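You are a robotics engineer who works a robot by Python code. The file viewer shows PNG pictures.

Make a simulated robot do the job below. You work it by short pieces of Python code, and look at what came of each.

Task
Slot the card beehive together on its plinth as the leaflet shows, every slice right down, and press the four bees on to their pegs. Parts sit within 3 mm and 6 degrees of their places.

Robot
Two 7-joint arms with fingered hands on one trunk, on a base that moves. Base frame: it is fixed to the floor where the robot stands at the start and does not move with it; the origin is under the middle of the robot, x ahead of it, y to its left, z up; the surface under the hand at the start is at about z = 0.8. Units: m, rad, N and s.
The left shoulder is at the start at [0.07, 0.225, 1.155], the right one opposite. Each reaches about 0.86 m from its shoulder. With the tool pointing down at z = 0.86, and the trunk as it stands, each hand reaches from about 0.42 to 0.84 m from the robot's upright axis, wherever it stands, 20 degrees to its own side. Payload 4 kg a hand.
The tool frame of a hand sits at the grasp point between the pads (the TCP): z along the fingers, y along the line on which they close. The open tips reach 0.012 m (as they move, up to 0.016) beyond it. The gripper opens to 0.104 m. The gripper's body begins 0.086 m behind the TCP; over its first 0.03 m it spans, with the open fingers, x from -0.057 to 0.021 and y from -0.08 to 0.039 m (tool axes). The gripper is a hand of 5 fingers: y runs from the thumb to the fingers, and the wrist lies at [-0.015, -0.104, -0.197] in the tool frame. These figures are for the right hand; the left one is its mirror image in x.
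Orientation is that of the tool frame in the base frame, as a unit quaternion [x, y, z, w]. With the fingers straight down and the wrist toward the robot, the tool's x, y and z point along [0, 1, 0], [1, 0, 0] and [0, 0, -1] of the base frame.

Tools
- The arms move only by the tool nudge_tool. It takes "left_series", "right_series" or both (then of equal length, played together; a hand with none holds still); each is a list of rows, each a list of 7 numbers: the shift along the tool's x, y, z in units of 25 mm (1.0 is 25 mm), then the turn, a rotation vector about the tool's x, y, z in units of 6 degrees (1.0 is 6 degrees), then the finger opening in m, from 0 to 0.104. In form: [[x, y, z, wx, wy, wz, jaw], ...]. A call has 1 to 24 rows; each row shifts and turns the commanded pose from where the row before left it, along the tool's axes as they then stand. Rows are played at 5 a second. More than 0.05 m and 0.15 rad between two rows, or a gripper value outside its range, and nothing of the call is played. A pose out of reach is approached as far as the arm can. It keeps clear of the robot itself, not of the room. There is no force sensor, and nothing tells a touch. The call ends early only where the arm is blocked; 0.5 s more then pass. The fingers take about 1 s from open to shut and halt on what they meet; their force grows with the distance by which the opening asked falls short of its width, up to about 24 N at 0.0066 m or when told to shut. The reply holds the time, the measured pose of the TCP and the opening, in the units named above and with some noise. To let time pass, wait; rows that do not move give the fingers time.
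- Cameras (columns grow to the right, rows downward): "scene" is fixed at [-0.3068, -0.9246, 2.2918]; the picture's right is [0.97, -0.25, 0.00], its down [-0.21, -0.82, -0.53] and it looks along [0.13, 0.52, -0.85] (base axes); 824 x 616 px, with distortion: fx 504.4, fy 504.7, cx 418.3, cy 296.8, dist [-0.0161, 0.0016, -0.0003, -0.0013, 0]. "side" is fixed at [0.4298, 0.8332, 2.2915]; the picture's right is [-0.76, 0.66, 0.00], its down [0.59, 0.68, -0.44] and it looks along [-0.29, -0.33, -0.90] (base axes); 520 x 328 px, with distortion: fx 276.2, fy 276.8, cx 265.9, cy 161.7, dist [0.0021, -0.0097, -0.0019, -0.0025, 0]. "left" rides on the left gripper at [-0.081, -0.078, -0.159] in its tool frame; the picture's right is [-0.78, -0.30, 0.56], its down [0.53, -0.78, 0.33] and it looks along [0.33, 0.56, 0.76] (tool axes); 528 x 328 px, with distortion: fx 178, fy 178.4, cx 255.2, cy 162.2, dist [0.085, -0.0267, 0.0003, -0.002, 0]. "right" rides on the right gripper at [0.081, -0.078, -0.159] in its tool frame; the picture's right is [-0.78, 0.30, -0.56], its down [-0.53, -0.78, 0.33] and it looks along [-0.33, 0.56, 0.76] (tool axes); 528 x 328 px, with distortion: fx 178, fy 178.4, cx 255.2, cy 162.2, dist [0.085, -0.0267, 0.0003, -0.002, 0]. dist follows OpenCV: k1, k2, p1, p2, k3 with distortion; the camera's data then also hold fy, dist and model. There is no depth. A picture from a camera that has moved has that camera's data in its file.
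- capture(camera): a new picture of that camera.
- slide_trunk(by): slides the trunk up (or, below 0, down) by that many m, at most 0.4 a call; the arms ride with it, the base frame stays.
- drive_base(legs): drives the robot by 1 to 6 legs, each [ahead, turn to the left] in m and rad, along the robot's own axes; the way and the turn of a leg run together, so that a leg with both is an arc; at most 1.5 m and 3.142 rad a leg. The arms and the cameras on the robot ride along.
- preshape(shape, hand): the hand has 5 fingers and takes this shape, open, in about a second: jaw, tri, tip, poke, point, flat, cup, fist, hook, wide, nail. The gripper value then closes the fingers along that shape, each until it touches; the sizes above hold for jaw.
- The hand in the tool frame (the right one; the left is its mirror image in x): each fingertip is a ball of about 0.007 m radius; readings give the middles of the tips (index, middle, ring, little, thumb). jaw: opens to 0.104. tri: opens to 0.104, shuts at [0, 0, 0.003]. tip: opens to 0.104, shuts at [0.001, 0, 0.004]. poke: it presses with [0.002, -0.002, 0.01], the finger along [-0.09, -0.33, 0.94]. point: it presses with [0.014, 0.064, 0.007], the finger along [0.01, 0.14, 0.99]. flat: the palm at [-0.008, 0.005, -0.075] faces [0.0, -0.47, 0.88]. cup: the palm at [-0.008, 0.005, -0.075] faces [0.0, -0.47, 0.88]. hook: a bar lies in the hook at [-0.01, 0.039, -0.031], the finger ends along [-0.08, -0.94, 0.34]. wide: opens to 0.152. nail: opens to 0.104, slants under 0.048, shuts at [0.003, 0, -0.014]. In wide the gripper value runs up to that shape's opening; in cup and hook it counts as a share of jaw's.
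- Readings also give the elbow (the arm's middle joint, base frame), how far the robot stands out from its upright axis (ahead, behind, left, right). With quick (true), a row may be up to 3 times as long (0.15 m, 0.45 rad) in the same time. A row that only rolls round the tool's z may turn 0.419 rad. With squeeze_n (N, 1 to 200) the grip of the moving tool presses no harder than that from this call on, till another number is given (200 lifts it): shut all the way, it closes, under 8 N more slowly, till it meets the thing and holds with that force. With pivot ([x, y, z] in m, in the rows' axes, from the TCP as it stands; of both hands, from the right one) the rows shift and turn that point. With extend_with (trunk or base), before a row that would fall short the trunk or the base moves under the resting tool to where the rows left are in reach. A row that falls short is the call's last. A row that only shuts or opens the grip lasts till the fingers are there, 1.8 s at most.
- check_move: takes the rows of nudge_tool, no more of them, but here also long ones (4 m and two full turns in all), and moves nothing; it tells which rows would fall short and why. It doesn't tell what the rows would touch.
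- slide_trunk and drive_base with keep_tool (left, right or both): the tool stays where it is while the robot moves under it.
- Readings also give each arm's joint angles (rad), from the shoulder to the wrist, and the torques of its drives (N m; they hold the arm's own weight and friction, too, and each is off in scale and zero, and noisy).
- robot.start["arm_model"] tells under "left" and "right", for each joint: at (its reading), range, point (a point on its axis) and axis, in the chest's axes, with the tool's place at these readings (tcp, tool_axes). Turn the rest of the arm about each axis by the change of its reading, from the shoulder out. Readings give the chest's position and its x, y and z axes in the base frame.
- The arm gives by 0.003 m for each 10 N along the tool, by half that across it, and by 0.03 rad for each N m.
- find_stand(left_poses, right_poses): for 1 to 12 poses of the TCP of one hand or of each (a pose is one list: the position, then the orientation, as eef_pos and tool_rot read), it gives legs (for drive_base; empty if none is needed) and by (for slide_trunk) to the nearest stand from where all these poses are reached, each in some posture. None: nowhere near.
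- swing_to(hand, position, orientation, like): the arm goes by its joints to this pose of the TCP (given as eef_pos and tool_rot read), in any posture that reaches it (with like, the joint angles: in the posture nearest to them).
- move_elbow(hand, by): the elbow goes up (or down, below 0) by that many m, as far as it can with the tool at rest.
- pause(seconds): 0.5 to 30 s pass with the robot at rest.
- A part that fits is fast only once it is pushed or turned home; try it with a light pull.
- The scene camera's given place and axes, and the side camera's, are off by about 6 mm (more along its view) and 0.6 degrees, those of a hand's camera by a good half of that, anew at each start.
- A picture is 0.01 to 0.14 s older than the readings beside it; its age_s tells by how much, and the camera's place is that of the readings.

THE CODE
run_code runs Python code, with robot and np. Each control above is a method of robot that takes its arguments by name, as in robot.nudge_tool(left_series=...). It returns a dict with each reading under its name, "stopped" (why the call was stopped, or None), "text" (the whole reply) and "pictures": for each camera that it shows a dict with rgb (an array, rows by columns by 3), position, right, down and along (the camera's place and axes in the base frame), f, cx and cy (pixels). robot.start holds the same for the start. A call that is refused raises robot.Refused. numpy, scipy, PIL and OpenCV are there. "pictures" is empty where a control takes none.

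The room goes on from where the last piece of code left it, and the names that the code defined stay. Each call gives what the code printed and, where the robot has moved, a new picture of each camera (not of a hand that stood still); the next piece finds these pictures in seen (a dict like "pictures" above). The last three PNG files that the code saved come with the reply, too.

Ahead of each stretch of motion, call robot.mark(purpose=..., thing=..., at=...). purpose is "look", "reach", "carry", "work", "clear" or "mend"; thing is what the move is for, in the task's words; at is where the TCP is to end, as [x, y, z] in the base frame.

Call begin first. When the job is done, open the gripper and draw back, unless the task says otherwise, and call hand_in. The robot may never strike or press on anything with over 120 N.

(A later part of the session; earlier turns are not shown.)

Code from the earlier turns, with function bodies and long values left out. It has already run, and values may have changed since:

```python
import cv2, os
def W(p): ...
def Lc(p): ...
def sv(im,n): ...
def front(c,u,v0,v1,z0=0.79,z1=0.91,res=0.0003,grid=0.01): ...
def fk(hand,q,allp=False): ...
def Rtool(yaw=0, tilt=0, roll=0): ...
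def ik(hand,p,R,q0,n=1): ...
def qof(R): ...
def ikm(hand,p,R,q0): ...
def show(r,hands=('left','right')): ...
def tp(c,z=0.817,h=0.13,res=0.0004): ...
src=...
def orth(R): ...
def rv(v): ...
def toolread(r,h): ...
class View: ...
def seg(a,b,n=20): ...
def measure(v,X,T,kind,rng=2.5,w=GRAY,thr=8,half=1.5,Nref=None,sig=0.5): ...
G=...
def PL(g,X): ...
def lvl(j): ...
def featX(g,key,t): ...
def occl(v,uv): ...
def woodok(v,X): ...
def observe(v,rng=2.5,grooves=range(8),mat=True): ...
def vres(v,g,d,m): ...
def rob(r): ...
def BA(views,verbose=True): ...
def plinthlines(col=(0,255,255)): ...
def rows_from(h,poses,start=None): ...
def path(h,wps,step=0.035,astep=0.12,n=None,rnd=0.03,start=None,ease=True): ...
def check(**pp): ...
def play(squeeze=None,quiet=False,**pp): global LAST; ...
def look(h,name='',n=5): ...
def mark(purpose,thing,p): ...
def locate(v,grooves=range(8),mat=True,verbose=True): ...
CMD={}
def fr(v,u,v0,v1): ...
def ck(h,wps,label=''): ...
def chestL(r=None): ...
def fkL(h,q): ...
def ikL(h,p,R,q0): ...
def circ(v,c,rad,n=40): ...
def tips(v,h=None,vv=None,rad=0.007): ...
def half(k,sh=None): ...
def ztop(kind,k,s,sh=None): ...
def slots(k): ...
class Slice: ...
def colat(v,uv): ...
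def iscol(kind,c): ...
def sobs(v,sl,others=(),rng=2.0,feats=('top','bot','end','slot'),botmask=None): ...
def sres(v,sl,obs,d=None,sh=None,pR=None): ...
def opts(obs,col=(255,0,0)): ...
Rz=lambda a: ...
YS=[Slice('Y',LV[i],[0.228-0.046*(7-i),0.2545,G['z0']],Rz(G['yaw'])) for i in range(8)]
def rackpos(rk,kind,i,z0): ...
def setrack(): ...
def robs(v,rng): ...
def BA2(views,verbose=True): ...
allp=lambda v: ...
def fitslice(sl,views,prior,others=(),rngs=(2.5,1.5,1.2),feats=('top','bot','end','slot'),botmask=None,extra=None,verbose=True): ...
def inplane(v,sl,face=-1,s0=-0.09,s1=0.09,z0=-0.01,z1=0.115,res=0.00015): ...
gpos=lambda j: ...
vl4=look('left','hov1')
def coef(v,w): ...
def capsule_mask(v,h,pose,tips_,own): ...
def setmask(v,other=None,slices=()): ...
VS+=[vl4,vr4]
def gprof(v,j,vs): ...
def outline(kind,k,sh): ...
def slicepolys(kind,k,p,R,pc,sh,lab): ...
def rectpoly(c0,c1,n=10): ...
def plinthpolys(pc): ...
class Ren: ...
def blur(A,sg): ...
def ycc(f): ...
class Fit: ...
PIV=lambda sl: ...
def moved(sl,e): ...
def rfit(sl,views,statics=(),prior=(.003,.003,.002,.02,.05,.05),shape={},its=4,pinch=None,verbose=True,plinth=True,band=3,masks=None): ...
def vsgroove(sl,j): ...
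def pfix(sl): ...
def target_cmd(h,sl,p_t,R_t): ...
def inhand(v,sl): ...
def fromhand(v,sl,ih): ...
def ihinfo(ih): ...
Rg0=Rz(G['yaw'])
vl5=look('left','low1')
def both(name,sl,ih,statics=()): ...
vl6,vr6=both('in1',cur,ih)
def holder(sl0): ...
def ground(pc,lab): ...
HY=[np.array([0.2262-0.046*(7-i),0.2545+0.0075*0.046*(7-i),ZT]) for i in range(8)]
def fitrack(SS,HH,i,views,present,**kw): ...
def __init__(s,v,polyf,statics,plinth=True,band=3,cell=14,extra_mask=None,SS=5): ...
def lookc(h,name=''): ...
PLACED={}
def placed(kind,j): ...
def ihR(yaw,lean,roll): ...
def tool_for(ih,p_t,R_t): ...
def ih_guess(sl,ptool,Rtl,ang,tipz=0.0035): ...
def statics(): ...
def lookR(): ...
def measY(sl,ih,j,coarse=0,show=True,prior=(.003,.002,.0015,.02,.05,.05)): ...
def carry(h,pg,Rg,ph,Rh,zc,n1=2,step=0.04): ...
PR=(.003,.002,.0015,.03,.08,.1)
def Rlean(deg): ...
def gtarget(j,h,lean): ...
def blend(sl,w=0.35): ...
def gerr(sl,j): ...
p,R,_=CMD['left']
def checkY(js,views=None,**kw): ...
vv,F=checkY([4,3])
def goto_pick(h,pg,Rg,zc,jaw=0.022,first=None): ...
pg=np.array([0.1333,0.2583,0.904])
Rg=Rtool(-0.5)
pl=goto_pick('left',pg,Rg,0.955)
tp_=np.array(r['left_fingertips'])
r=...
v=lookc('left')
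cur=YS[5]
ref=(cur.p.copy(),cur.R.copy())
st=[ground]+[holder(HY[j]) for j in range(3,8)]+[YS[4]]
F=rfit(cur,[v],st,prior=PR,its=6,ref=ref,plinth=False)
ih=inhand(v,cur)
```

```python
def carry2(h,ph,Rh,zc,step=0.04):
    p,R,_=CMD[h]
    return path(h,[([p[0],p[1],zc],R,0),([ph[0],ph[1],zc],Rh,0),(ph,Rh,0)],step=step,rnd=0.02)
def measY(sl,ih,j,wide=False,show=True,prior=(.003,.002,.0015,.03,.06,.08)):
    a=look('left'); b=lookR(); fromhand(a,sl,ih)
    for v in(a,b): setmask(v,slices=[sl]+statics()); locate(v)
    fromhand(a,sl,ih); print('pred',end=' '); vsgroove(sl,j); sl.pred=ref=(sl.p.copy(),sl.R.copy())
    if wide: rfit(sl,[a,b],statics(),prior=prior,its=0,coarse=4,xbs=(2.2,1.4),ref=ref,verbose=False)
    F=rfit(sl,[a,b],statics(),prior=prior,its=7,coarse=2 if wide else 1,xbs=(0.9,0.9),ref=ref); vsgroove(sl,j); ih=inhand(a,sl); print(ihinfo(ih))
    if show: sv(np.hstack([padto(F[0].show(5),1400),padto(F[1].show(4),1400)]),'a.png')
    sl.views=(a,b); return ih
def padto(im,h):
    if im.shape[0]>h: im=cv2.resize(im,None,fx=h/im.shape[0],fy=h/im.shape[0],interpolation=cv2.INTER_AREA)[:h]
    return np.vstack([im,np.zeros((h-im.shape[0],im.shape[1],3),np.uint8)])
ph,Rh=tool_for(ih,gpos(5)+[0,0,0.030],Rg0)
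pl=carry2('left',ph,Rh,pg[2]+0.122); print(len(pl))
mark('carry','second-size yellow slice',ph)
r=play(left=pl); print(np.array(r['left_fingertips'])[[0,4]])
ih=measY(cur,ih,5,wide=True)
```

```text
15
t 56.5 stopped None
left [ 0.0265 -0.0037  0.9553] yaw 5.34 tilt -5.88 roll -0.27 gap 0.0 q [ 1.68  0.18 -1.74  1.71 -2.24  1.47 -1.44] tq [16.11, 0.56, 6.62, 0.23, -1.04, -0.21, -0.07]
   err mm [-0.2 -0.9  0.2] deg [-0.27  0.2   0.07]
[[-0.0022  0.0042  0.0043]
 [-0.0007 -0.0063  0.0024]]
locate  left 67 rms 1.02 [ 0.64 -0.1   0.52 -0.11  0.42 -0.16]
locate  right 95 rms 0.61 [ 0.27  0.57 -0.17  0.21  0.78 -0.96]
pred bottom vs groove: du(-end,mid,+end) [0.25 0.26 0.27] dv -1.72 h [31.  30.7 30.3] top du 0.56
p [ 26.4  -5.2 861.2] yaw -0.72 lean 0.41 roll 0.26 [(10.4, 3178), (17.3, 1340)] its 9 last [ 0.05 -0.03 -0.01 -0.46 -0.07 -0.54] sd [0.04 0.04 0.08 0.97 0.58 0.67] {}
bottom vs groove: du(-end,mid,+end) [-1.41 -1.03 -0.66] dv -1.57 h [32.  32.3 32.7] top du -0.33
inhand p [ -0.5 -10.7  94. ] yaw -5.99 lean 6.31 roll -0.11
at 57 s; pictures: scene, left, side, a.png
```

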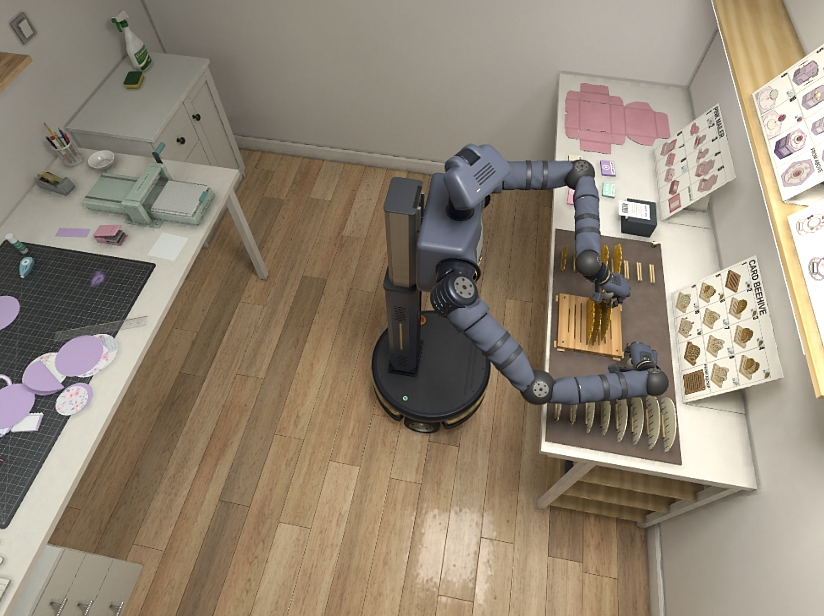

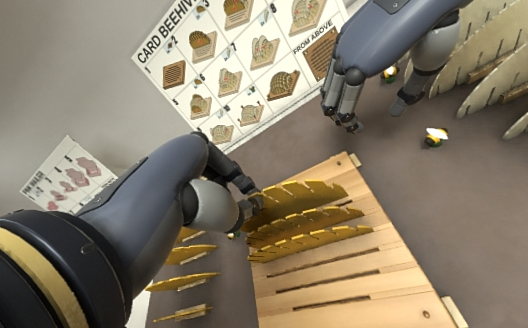

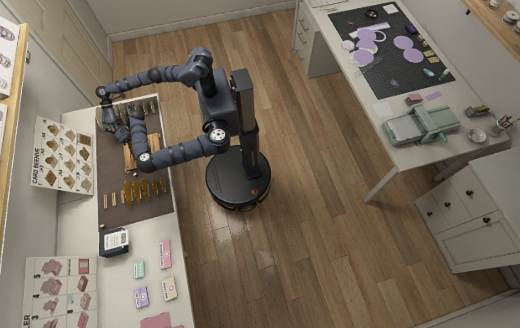

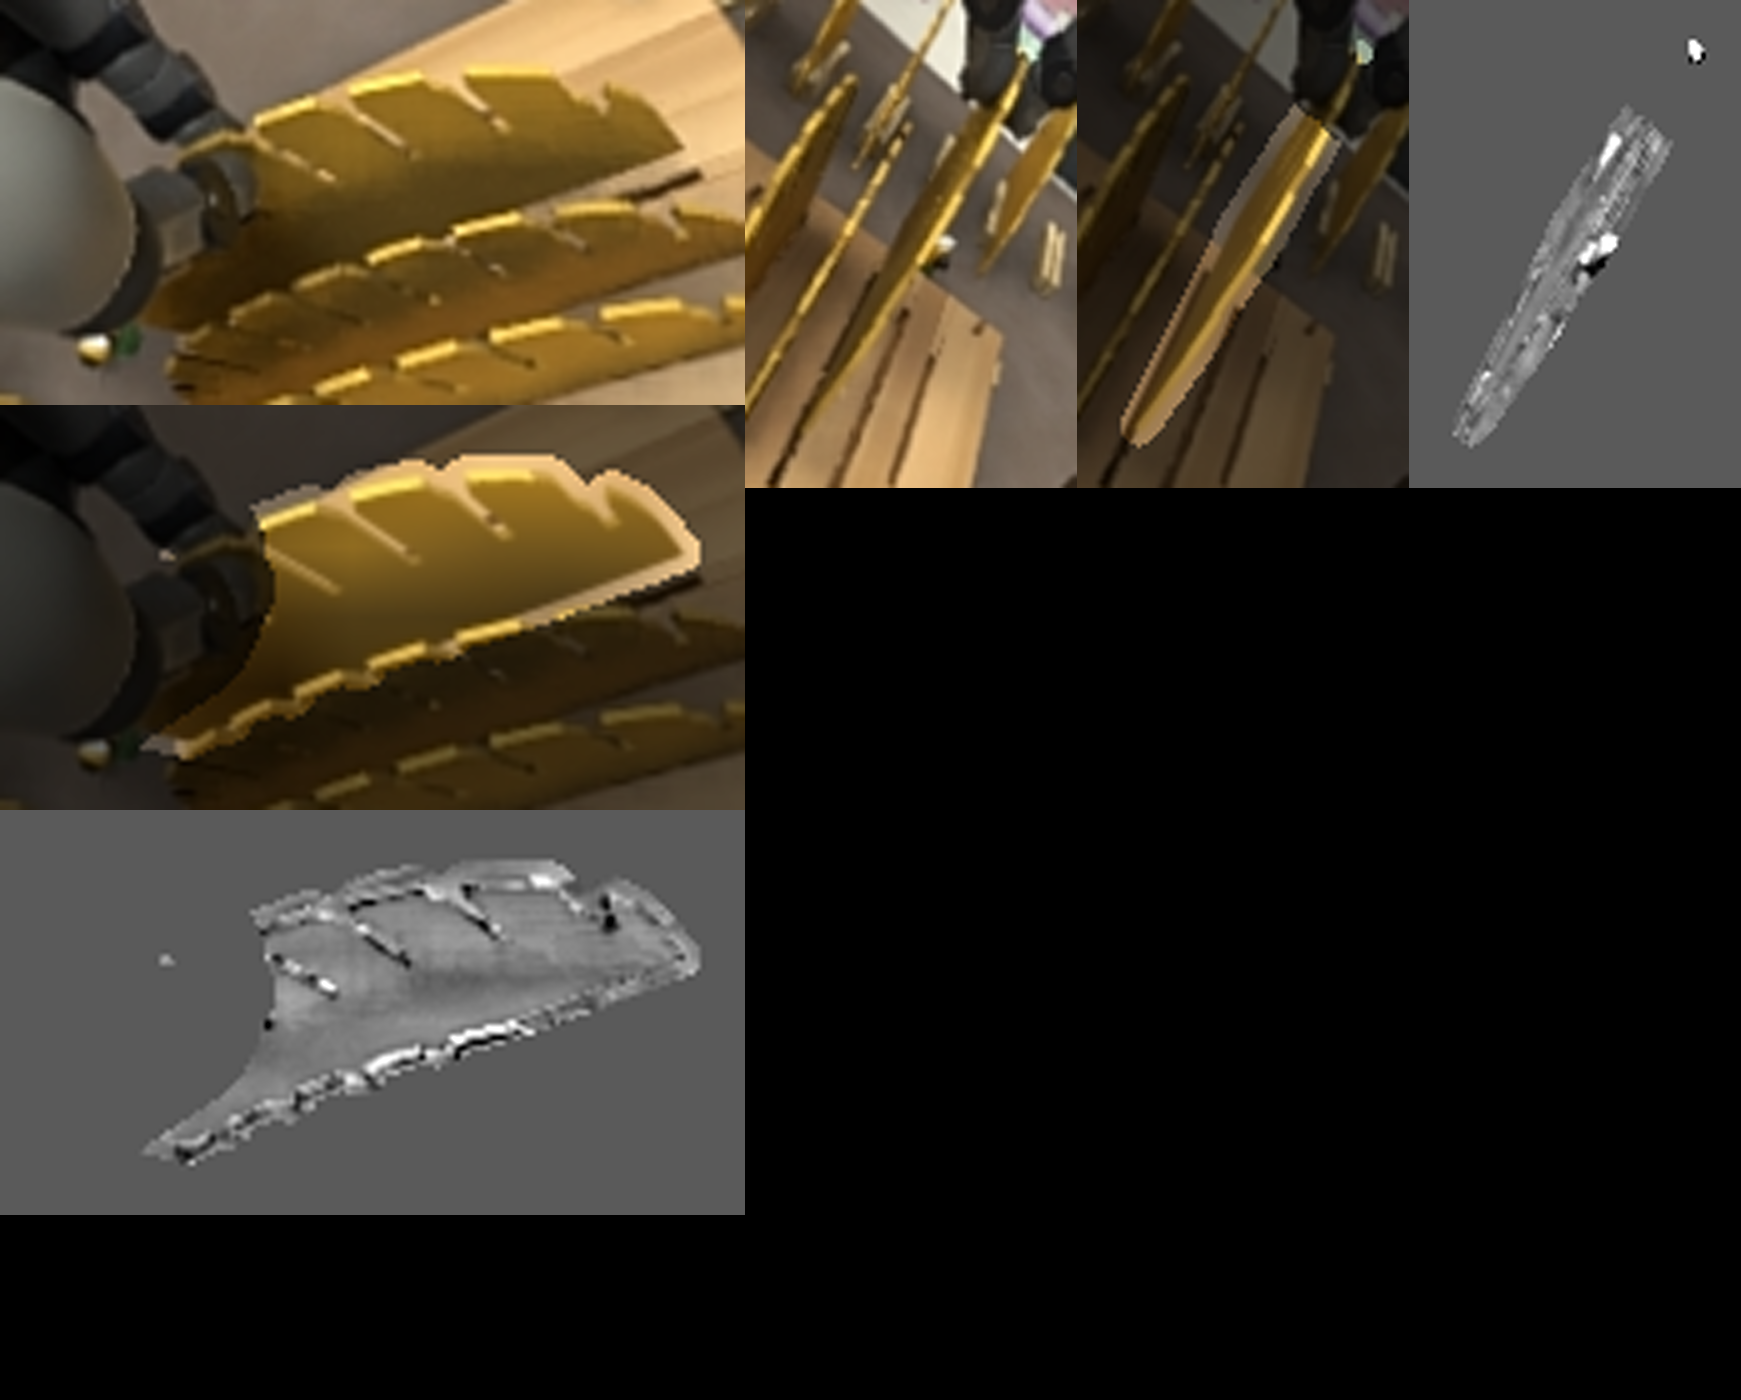

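```python
a,b=cur.views
def resdump(v):
    for o in v.obs:
        rr=np.sum((v.P(featX(G,o[0],o[1]))-o[2])*o[3],1); print(o[0],len(rr),'%.2f+-%.2f'%(rr.mean(),rr.std()),end='; ')
    print()
resdump(a); resdump(b); resdump(vl4)
sv(a.draw(plinthlines(),(225,110,490,328),5,[(o[2],(255,0,0)) for o in a.obs]),'a.png')
```

```text
('g', 0) 7 -0.70+-0.09; ('e', 0, -1) 1 0.16+-0.00; ('e', 0, 1) 1 0.04+-0.00; ('g', 1) 11 0.04+-0.16; ('e', 1, -1) 1 -0.04+-0.00; ('e', 1, 1) 1 -0.07+-0.00; ('g', 2) 13 0.38+-0.18; ('e', 2, -1) 1 0.01+-0.00; ('e', 2, 1) 1 -0.06+-0.00; ('e', 5, -1) 1 0.02+-0.00; ('pv', -1) 10 -0.07+-0.14; ('pu', 1) 4 -0.27+-0.01; ('pv', 1) 4 -0.16+-0.11; ('mf',) 11 -0.11+-0.08; 
('g', 0) 7 -0.10+-0.13; ('e', 0, -1) 1 0.07+-0.00; ('e', 0, 1) 1 0.20+-0.00; ('g', 1) 11 0.05+-0.13; ('e', 1, -1) 1 0.08+-0.00; ('e', 1, 1) 1 0.06+-0.00; ('g', 2) 10 0.34+-0.12; ('e', 2, -1) 1 -0.15+-0.00; ('g', 5) 2 -0.20+-0.14; ('e', 5, -1) 1 -0.17+-0.00; ('g', 6) 8 -0.19+-0.09; ('e', 6, -1) 1 -0.12+-0.00; ('g', 7) 7 0.01+-0.07; ('e', 7, -1) 1 -0.05+-0.00; ('e', 7, 1) 1 0.15+-0.00; ('pu', -1) 10 0.10+-0.37; ('pu', 1) 10 -0.20+-0.36; ('pv', 1) 5 -0.03+-0.07; ('mf',) 2 -0.12+-0.07; ('mn',) 14 0.09+-0.06; 
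('g', 0) 7 -0.14+-0.19; ('e', 0, -1) 1 0.21+-0.00; ('e', 0, 1) 1 0.01+-0.00; ('g', 1) 11 0.18+-0.20; ('e', 1, -1) 1 0.03+-0.00; ('e', 1, 1) 1 0.02+-0.00; ('g', 2) 13 0.02+-0.19; ('e', 2, -1) 1 0.04+-0.00; ('e', 2, 1) 1 0.07+-0.00; ('g', 3) 13 -0.07+-0.17; ('e', 3, -1) 1 -0.02+-0.00; ('e', 3, 1) 1 0.10+-0.00; ('pu', -1) 10 0.03+-0.05; ('pv', -1) 10 -0.07+-0.12; ('pu', 1) 7 -0.14+-0.09; ('pv', 1) 6 -0.00+-0.11; ('mf',) 11 -0.03+-0.04; ('mn',) 5 0.17+-0.07;
at 57 s; pictures: a.png
```

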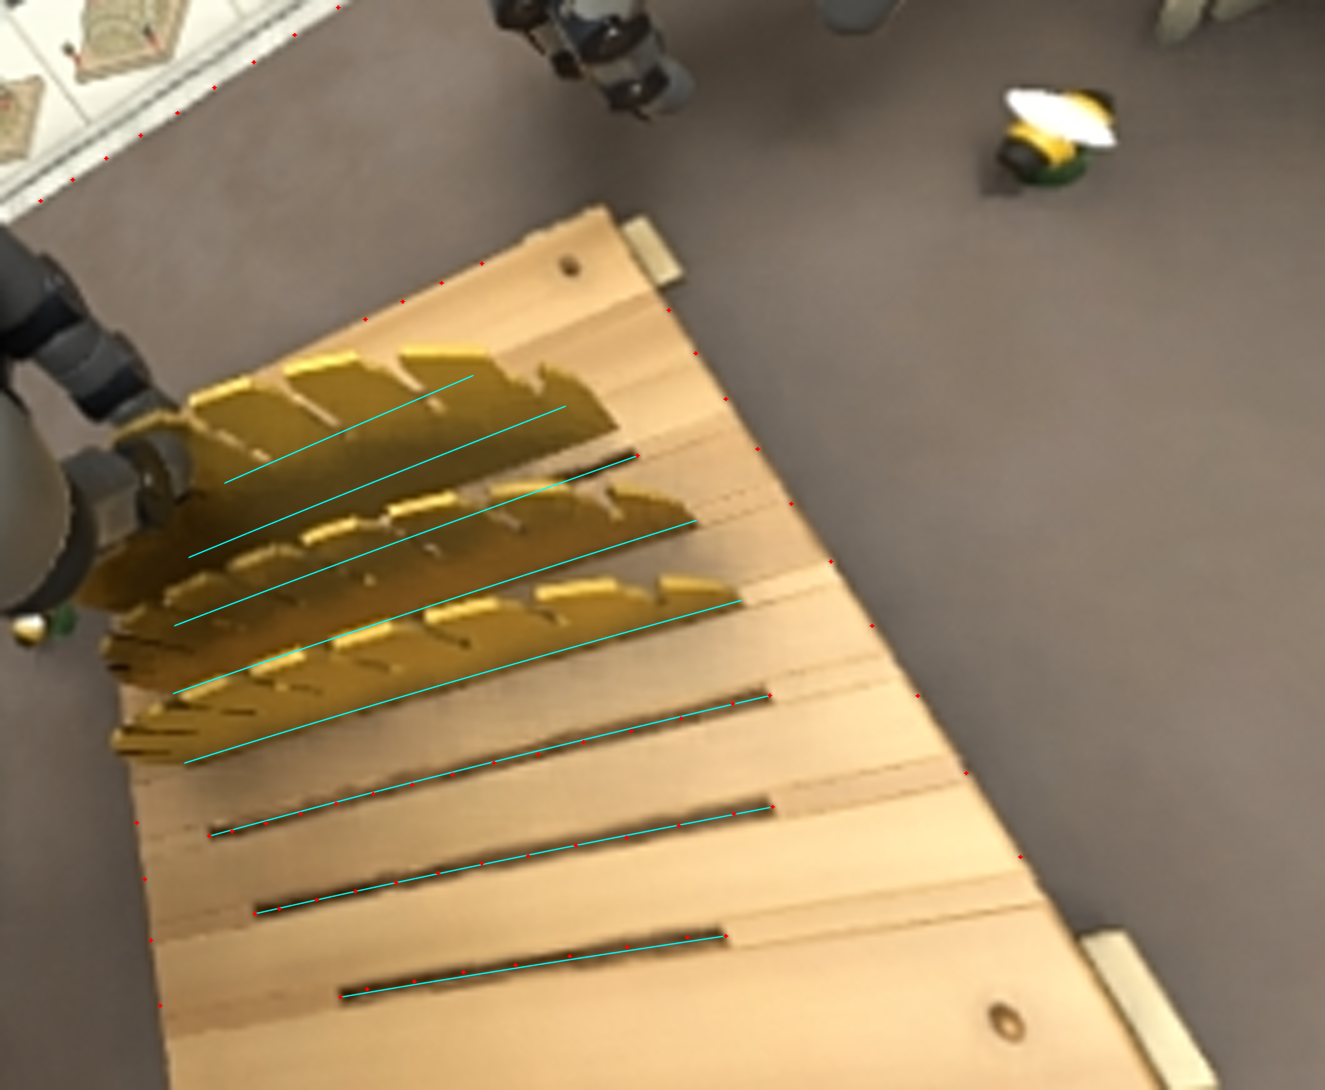

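```python
_o=src[src.index('def observe'):src.index('def vres')]
_o=_o.replace("""        add(('g',j),np.linspace(-L+.008,L-.008,int(L/0.006)),[0,1,0],'dark',thr=20,extra=lambda X:woodok(v,X+[.006,0,0])&woodok(v,X-[.006,0,0]))
""","""        t=np.linspace(-L+.006,L-.006,int(L/0.005)); X=featX(G,('g',j),t); e=np.array([1.,0,0]); T=np.array([0,1.,0])
        o1,m1,n1,v1=measure(v,X-e*.002,T,'down',rng,Nref=e,thr=14,sig=0.35); o2,m2,n2,v2=measure(v,X+e*.002,T,'up',rng,Nref=e,thr=14,sig=0.35)
        m=(m1+m2)/2; wd=np.sum((m2-m1)*n1,1); ok=o1&o2&(wd>0.8)&(wd<5)&~occl(v,m)&woodok(v,X+[.006,0,0])&woodok(v,X-[.006,0,0])
        if ok.any(): v.obs.append((('g',j),t[ok],m[ok],n1[ok],0.35))
""").replace("sg=0.6,thr=15","sg=0.45,thr=15").replace("np.linspace(-.065,.065,10)","np.linspace(-.07,.07,14)")
exec(_o)
VS2=VS+[vl5,vl6,vv[0],a]
for it in range(2):
    for v in VS2: observe(v,1.3)
    BA(VS2,it==1)
Rg0=Rz(G['yaw']); ZT=G['zt']-0.02
locate(b); resdump(a); resdump(b)
for v in vv: locate(v)
for j in(3,4): PLACED[('Y',j)]=placed('Y',j)
checkY([4,3],vv)
F=rfit(cur,[a,b],statics(),prior=PR,its=6); vsgroove(cur,5); ih=inhand(a,cur); print(ihinfo(ih))
```

```text
Traceback (most recent call last):
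  File "code47", line 2, in <module>
    _o=src[src.index('def observe'):src.index('def vres')]
           ~~~~~~~~~^^^^^^^^^^^^^^^
ValueError: substring not found
at 57 s; pictures: none, as the robot has not moved
```

```python
def observe(v,rng=2.5,grooves=range(8),mat=True):
    v.obs=[]; pc=v.cam()[0]
    def add(key,t,T,kind,Nref=None,sg=0.3,extra=None,**kw):
        X=featX(G,key,t); ok,m,n,val=measure(v,X,np.array(T,float),kind,rng,Nref=None if Nref is None else np.array(Nref,float),**kw)
        ok&=~occl(v,m)
        if extra is not None: ok&=extra(X)
        if ok.any(): v.obs.append((key,t[ok],m[ok],n[ok],sg))
    for j in grooves:
        L=G['L%d'%lvl(j)]
        t=np.linspace(-L+.006,L-.006,int(L/0.005)); X=featX(G,('g',j),t); e=np.array([1.,0,0]); T=np.array([0,1.,0])
        o1,m1,n1,v1=measure(v,X-e*.002,T,'down',rng,Nref=e,thr=14,sig=0.35); o2,m2,n2,v2=measure(v,X+e*.002,T,'up',rng,Nref=e,thr=14,sig=0.35)
        m=(m1+m2)/2; wd=np.sum((m2-m1)*n1,1); ok=o1&o2&(wd>0.8)&(wd<5)&~occl(v,m)&woodok(v,X+[.006,0,0])&woodok(v,X-[.006,0,0])
        if ok.any(): v.obs.append((('g',j),t[ok],m[ok],n1[ok],0.35))
        for s in(-1,1): add(('e',j,s),np.zeros(1),[1,0,0],'up',[0,s,0],sg=0.3,half=0,thr=12,extra=lambda X:woodok(v,X+[0,s*.006,0])&woodok(v,X+[.006,0,0])&woodok(v,X-[.006,0,0]))
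    for s in(-1,1):
        t=np.linspace(-.07,.07,14)
        if s*(pc[0]-G['cu'])<G['a']-.005: add(('pu',s),t,[0,1,0],'down',[s,0,0],sg=0.45,thr=15,extra=lambda X:woodok(v,X-[s*.006,0,0]))
        if s*(pc[1]-G['cv'])<G['a']-.005: add(('pv',s),t,[1,0,0],'down',[0,s,0],sg=0.45,thr=15,extra=lambda X:woodok(v,X-[0,s*.006,0]))
    if mat:
        add(('mf',),np.linspace(-.2,.15,16),[0,1,0],'up',[1,0,0],sg=0.6,thr=30)
        add(('mn',),np.linspace(-.4,.36,24),[0,1,0],'up',[-1,0,0],sg=0.6,thr=30)
        add(('mr',),np.linspace(-.11,.1,10),[1,0,0],'up',[0,-1,0],sg=0.6,thr=30)
VS2=VS+[vl5,vl6,vv[0],a]
for it in range(2):
    for v in VS2: observe(v,1.3)
    BA(VS2,it==1)
Rg0=Rz(G['yaw']); ZT=G['zt']-0.02
locate(b); resdump(a); resdump(b)
for v in vv: locate(v)
for j in(3,4): PLACED[('Y',j)]=placed('Y',j)
checkY([4,3],vv)
F=rfit(cur,[a,b],statics(),prior=PR,its=6); vsgroove(cur,5); ih=inhand(a,cur); print(ihinfo(ih))
```

```text
{'cu': '-2.68+-0.57', 'cv': '-3.28+-0.65', 'yaw': '-7.74+-1.87', 'zt': '828.62+-1.61', 'p': '20.01+-0.03', 'L0': '83.80+-0.17', 'L1': '78.93+-0.15', 'L2': '68.18+-0.14', 'L3': '47.64+-0.11', 'a': '104.66+-0.16', 'z0': '805.78+-1.65', 'mf': '272.61+-0.83', 'mn': '-127.59+-0.56', 'mr': '-423.19+-0.80', 'myaw': '-7.45+-1.93'}
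mount [-3.2474  0.465   0.97    5.7845 -3.1868  3.752 ] [0.6773 0.672  1.6193 1.0677 1.168  1.8762] 
 [-1.168   0.202  -1.2487 -3.0996  4.0185  1.7521] [0.678  0.6788 1.6237 0.9844 1.0618 1.9141]
s0 left 155 rms 0.32 [ 0.53 -0.02 -0.17  0.31 -0.83  0.85]
s0 right 196 rms 0.25 [-0.09 -0.11  0.13  0.03 -0.26  1.09]
s1 left 209 rms 0.26 [ 0.32 -0.24  0.02 -0.2  -0.49 -0.34]
s1 right 106 rms 0.33 [ 0.09 -0.09  0.   -0.74 -0.34  0.81]
r1 right 184 rms 0.24 [ 0.13 -0.56  0.02 -0.67  0.09 -0.62]
h1 left 10 rms 0.19 [-0.29  0.   -0.11  0.12  0.32 -0.3 ]
r2 right 184 rms 0.45 [-0.07  0.33  0.    0.46  0.69 -0.48]
hov1 left 123 rms 0.43 [-0.34  0.22 -0.16  0.05  0.38  0.49]
hov1 right 155 rms 0.53 [-0.17  0.3  -0.12 -0.09  0.79 -0.6 ]
low1 left 114 rms 0.38 [-0.52  0.38  0.38  0.19  0.69  0.19]
in1 left 108 rms 0.40 [ 0.17  0.09  0.13  0.13  0.01 -0.25]
 left 111 rms 0.35 [-0.29 -0.14  0.03 -0.12  0.65 -0.41]
 left 79 rms 0.47 [ 0.52 -0.14 -0.15 -0.06 -0.38 -0.37]
locate  right 112 rms 0.57 [ 0.18  0.6  -0.14  0.1   0.62 -0.77]
('g', 0) 8 0.07+-0.20; ('e', 0, -1) 1 0.09+-0.00; ('e', 0, 1) 1 0.09+-0.00; ('g', 1) 13 -0.07+-0.20; ('e', 1, -1) 1 -0.09+-0.00; ('e', 1, 1) 1 -0.01+-0.00; ('g', 2) 13 0.06+-0.24; ('e', 2, -1) 1 0.02+-0.00; ('e', 2, 1) 1 0.04+-0.00; ('g', 5) 1 -0.13+-0.00; ('e', 5, -1) 1 0.04+-0.00; ('pv', -1) 14 0.02+-0.17; ('pu', 1) 6 -0.11+-0.02; ('pv', 1) 6 -0.02+-0.04; ('mf',) 11 0.03+-0.08; 
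('g', 0) 9 -0.01+-0.17; ('e', 0, -1) 1 0.08+-0.00; ('e', 0, 1) 1 0.18+-0.00; ('g', 1) 13 0.08+-0.12; ('e', 1, -1) 1 0.10+-0.00; ('e', 1, 1) 1 0.05+-0.00; ('g', 2) 11 0.15+-0.11; ('e', 2, -1) 1 -0.10+-0.00; ('g', 5) 2 -0.11+-0.02; ('e', 5, -1) 1 -0.13+-0.00; ('g', 6) 9 -0.11+-0.09; ('e', 6, -1) 1 -0.11+-0.00; ('g', 7) 9 0.03+-0.08; ('e', 7, -1) 1 -0.08+-0.00; ('e', 7, 1) 1 0.18+-0.00; ('pu', -1) 14 0.00+-0.42; ('pu', 1) 14 -0.20+-0.38; ('pv', 1) 6 -0.01+-0.08; ('mf',) 2 -0.19+-0.06; ('mn',) 14 0.06+-0.09; 
locate  left 111 rms 0.35 [-0.29 -0.14  0.03 -0.12  0.65 -0.41]
locate  right 127 rms 0.53 [-0.23  0.78 -0.26 -0.02  0.43 -0.75]
p [  7.4  -3.4 814.1] yaw -0.55 lean 0.16 roll -0.07 [(17.5, 2746), (12.4, 979)] its 7 last [-0.02 -0.06  0.06 -0.78  0.02  0.06] sd [0.04 0.04 0.07 1.07 0.68 0.56] {}
bottom vs groove: du(-end,mid,+end) [-0.08  0.08  0.23] dv -0.07 h [-14.4 -14.5 -14.6] top du 0.36
p [-11.9  -4.2 814.1] yaw -0.61 lean -1.48 roll -0.48 [(9.6, 2931), (9.7, 1655)] its 7 last [-0.1   0.07  0.04  2.4   1.87  0.63] sd [0.04 0.05 0.05 0.91 0.78 0.48] {}
bottom vs groove: du(-end,mid,+end) [0.57 0.83 1.09] dv -1.03 h [-13.8 -14.5 -15.2] top du -1.82
p [ 26.2  -5.  860.9] yaw -0.69 lean 0.43 roll 0.38 [(9.7, 3171), (17.4, 1334)] its 6 last [ 0.01  0.   -0.05  0.26  0.23  0.02] sd [0.05 0.04 0.07 1.01 0.59 0.74] {}
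bottom vs groove: du(-end,mid,+end) [-1.46 -1.12 -0.78] dv -1.47 h [31.8 32.3 32.8] top du -0.38
inhand p [ -0.3 -10.8  93.6] yaw -5.95 lean 6.38 roll 0.01
at 57 s; pictures: none, as the robot has not moved
```

```python
def lower_and_check(sl,ih,j,lean,h=0.004,n=4,thing='yellow slice'):
    T=target_cmd('left',sl,gpos(j)+[0,0,h],Rlean(lean))
    mark('carry',thing,T[0])
    r=play(left=path('left',[T],n=n))
    ih=measY(sl,ih,j); ih=blend(sl,0.4); vsgroove(sl,j); return ih
def insert(sl,ih,j,lean,depth,thing='yellow slice',hmid=0.0015):
    T1=target_cmd('left',sl,gpos(j)+[0,0,hmid],Rlean(lean)); T2=target_cmd('left',sl,gpos(j)+[0,0,-depth],Rlean(lean))
    mark('work',thing,T2[0])
    r=play(left=[T1,T1]+path('left',[T2],n=2,start=T1,ease=False)); print(np.array(r['left_fingertips'])[[0,4]])
    return measY(sl,ih,j)
ih=lower_and_check(cur,ih,5,0.0); E=gerr(cur,5)
if np.abs(E[:,0]).max()<0.0012 and abs(E[1,1])<0.0012 and E[:,2].min()>0.002: ih=insert(cur,ih,5,0.0,0.008)
```

```text
t 57.7 stopped None
left [ 0.0266 -0.0012  0.9267] yaw 5.61 tilt -6.25 roll -0.55 gap 0.0 q [ 1.63  0.18 -1.78  1.71 -2.3   1.45 -1.4 ] tq [16.0, 0.25, 6.69, 0.55, -0.92, -0.14, -0.1]
   err mm [-0.6 -0.5 -0.1] deg [-0.13  0.23  0.06]
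locate  left 80 rms 0.50 [ 0.39 -0.71 -0.21 -0.4  -0.25  0.02]
locate  right 107 rms 0.59 [ 0.11  0.64 -0.1   0.03  0.66 -0.44]
pred bottom vs groove: du(-end,mid,+end) [-0.64 -0.76 -0.89] dv 0.02 h [3.8 3.9 4. ] top du -0.71
p [ 26.9  -3.4 832.3] yaw -0.52 lean -0.20 roll -0.06 [(15.0, 2591), (19.3, 1154)] its 7 last [-0.01  0.01 -0.02 -0.63 -0.29  0.36] sd [0.05 0.04 0.07 1.09 0.88 0.77] {}
bottom vs groove: du(-end,mid,+end) [-0.51 -0.4  -0.3 ] dv 0.07 h [3.8 3.7 3.6] top du -0.76
inhand p [ -0.3 -10.5  93.9] yaw -6.12 lean 6.14 roll -0.14
bottom vs groove: du(-end,mid,+end) [-0.56 -0.55 -0.54] dv 0.05 h [3.8 3.8 3.8] top du -0.74
t 59.0 stopped None
left [ 0.0271 -0.0019  0.9161] yaw 5.77 tilt -6.41 roll -0.53 gap 0.0 q [ 1.61  0.18 -1.79  1.7  -2.32  1.44 -1.39] tq [15.94, 0.58, 6.76, 1.14, -0.94, -0.12, -0.06]
   err mm [-0.8 -1.1  1. ] deg [-0.11 -0.04  0.21]
[[-0.0022  0.0042  0.0043]
 [-0.0007 -0.0063  0.0024]]
locate  left 76 rms 0.50 [ 0.56 -0.49 -0.09 -0.1   0.15 -0.39]
locate  right 104 rms 0.61 [ 0.14  0.56 -0.09  0.07  0.87 -0.53]
pred bottom vs groove: du(-end,mid,+end) [0.66 0.57 0.48] dv -0.28 h [-7.1 -7.  -6.9] top du 0.25
p [ 28.4  -3.7 821.3] yaw -0.52 lean -0.24 roll 0.08 [(13.5, 2364), (20.1, 1061)] its 6 last [ 0.    0.    0.02 -0.08  0.22 -0.13] sd [0.06 0.04 0.1  1.05 1.2  0.87] {}
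bottom vs groove: du(-end,mid,+end) [1.01 1.11 1.21] dv -0.17 h [-7.4 -7.3 -7.2] top du 0.70
inhand p [ -0.2 -10.1  94.1] yaw -6.19 lean 6.18 roll -0.10
at 59 s; pictures: scene, left, side, a.png
```

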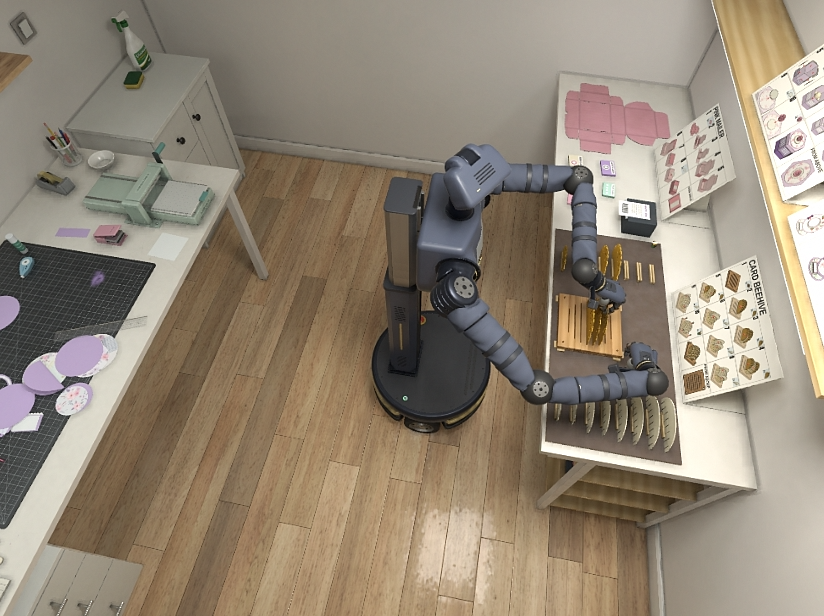

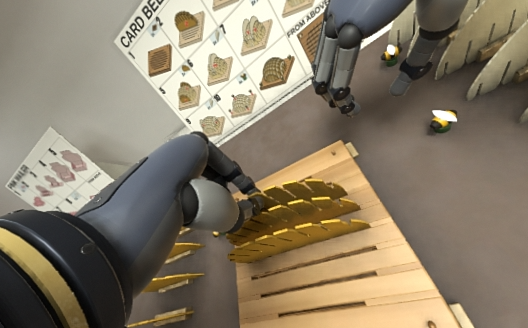

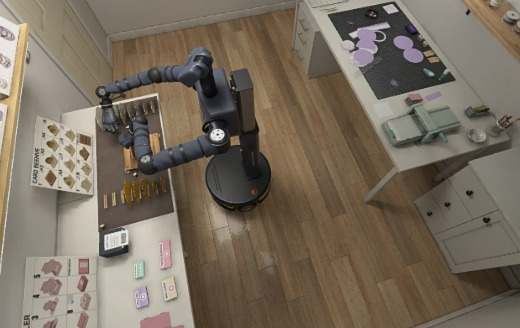

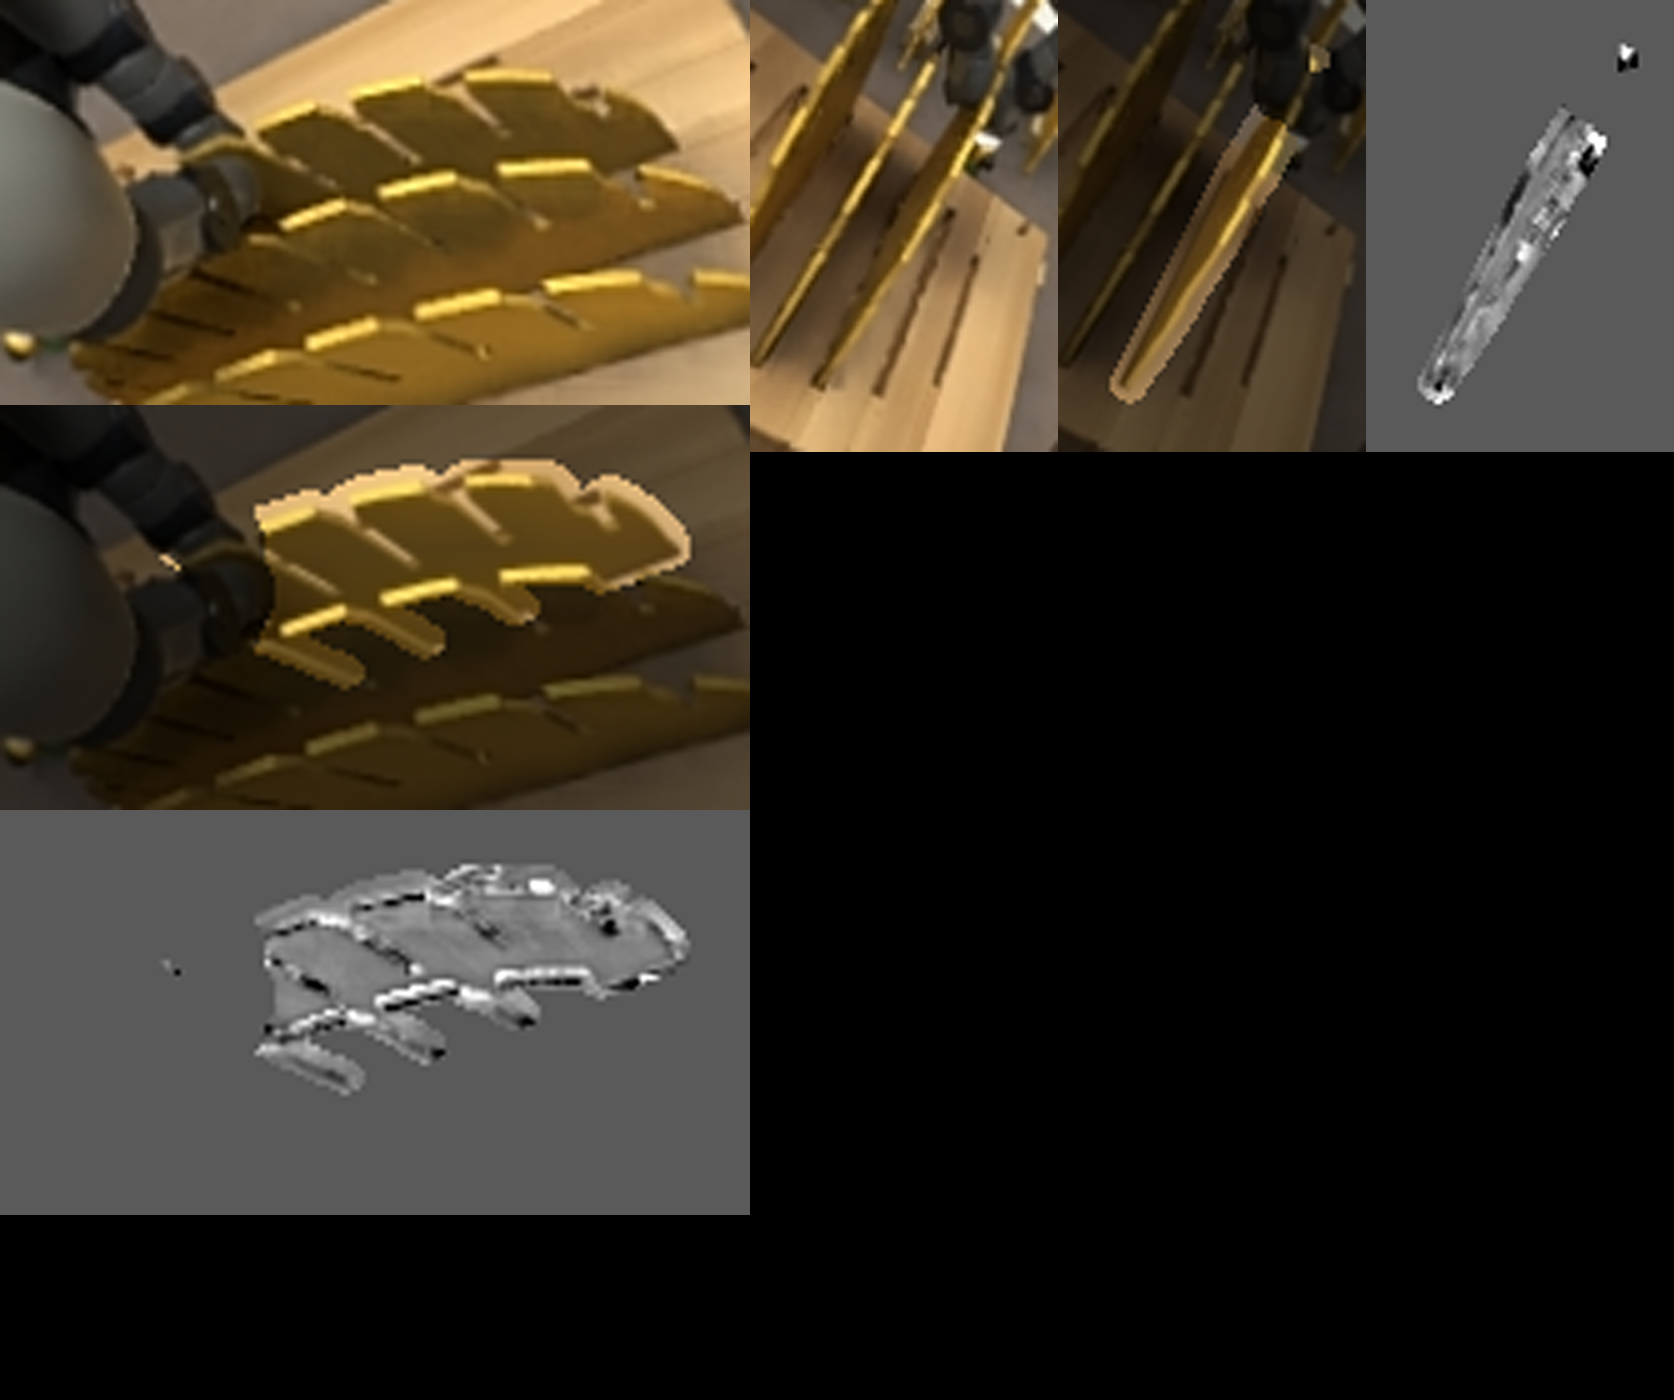

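```python
def release_and_goto(j,i,thing,nxt,depth=0.008,jaw_rel=0.005,lift=0.04):
    global pg,Rg
    p,R,_=CMD['left']
    mark('clear',thing,p+[0,0,lift])
    play(left=[(p,R,jaw_rel)],quiet=True)
    PLACED[('Y',j)]=placed('Y',j)
    top=YS[i].X(('top',0),[0])[0]
    pg=np.array([top[0]+0.001,top[1]+0.0015,ZT+float(ztop('Y',YS[i].k,0))-depth+0.0035]); Rg=Rtool(-0.5)
    zc=max(p[2]+lift,0.952)
    up=[(p+[0,0,0.012],R,jaw_rel)]
    pl=up+path('left',[([p[0],p[1],zc],R,0.012),([pg[0],pg[1],max(pg[2]+0.045,0.945)],Rg,0.024),(pg,Rg,0.022)],step=0.035,rnd=0.015,start=up[-1])
    mark('reach',nxt,pg); r=play(left=pl)
    v=lookc('left'); print('tool',v.tool()[0])
    F=fitrack(YS,HY,i,[v],range(i+1),coarse=2)
    if i>0: fitrack(YS,HY,i-1,[v],range(i+1),coarse=4)
    b=lookR(); setmask(b,slices=statics()); locate(b)
    _,F2=checkY([j],[b]); sv(np.hstack([padto(F[0].show(4),1100),padto(F2[0].show(5),1100)]),'a.png')
release_and_goto(5,4,'second-size yellow slice','second-size yellow slice, twin')
```

```text
t 63.8 stopped None
left [0.0858 0.2582 0.904 ] yaw -0.40 tilt -0.10 roll -0.06 gap 0.0233 q [ 1.61  0.83 -1.79  1.71 -2.15  1.   -2.05] tq [15.17, -0.26, 6.99, 1.08, -0.75, -0.55, 0.02]
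   err mm [-1.7 -0.1  0.5] deg [-0.06 -0.1   0.1 ]
tool [0.0869 0.2583 0.9037]
p [ 91.1 256.3 808.7] yaw -1.18 lean -2.85 roll -0.02 [(15.1, 2655)] its 7 last [ 0.    0.06 -0.13  0.94  1.37  0.16] sd [0.08 0.07 0.2  1.32 1.38 1.14] {}
   top [0.0862 0.2564 0.9079]
p [ 43.1 256.7 808.6] yaw -0.57 lean -0.31 roll -0.06 [(10.1, 2377)] its 8 last [-0.02  0.01  0.01  0.65  0.19  0.33] sd [0.04 0.05 0.12 1.11 0.88 0.55] {}
   top [0.0426 0.2568 0.8988]
locate  right 113 rms 0.55 [-0.07  0.86  0.08 -0.03  0.61 -0.82]
p [ 26.6  -5.9 814.9] yaw -0.28 lean 0.56 roll -0.72 [(20.8, 1270)] its 7 last [ 0.17 -0.03  0.22  0.81 -3.31 -1.9 ] sd [0.07 0.14 0.12 1.6  1.38 0.99] {}
bottom vs groove: du(-end,mid,+end) [-0.51 -0.74 -0.97] dv -2.37 h [-12.8 -13.8 -14.7] top du 0.23
at 64 s; pictures: scene, left, side, a.png
```

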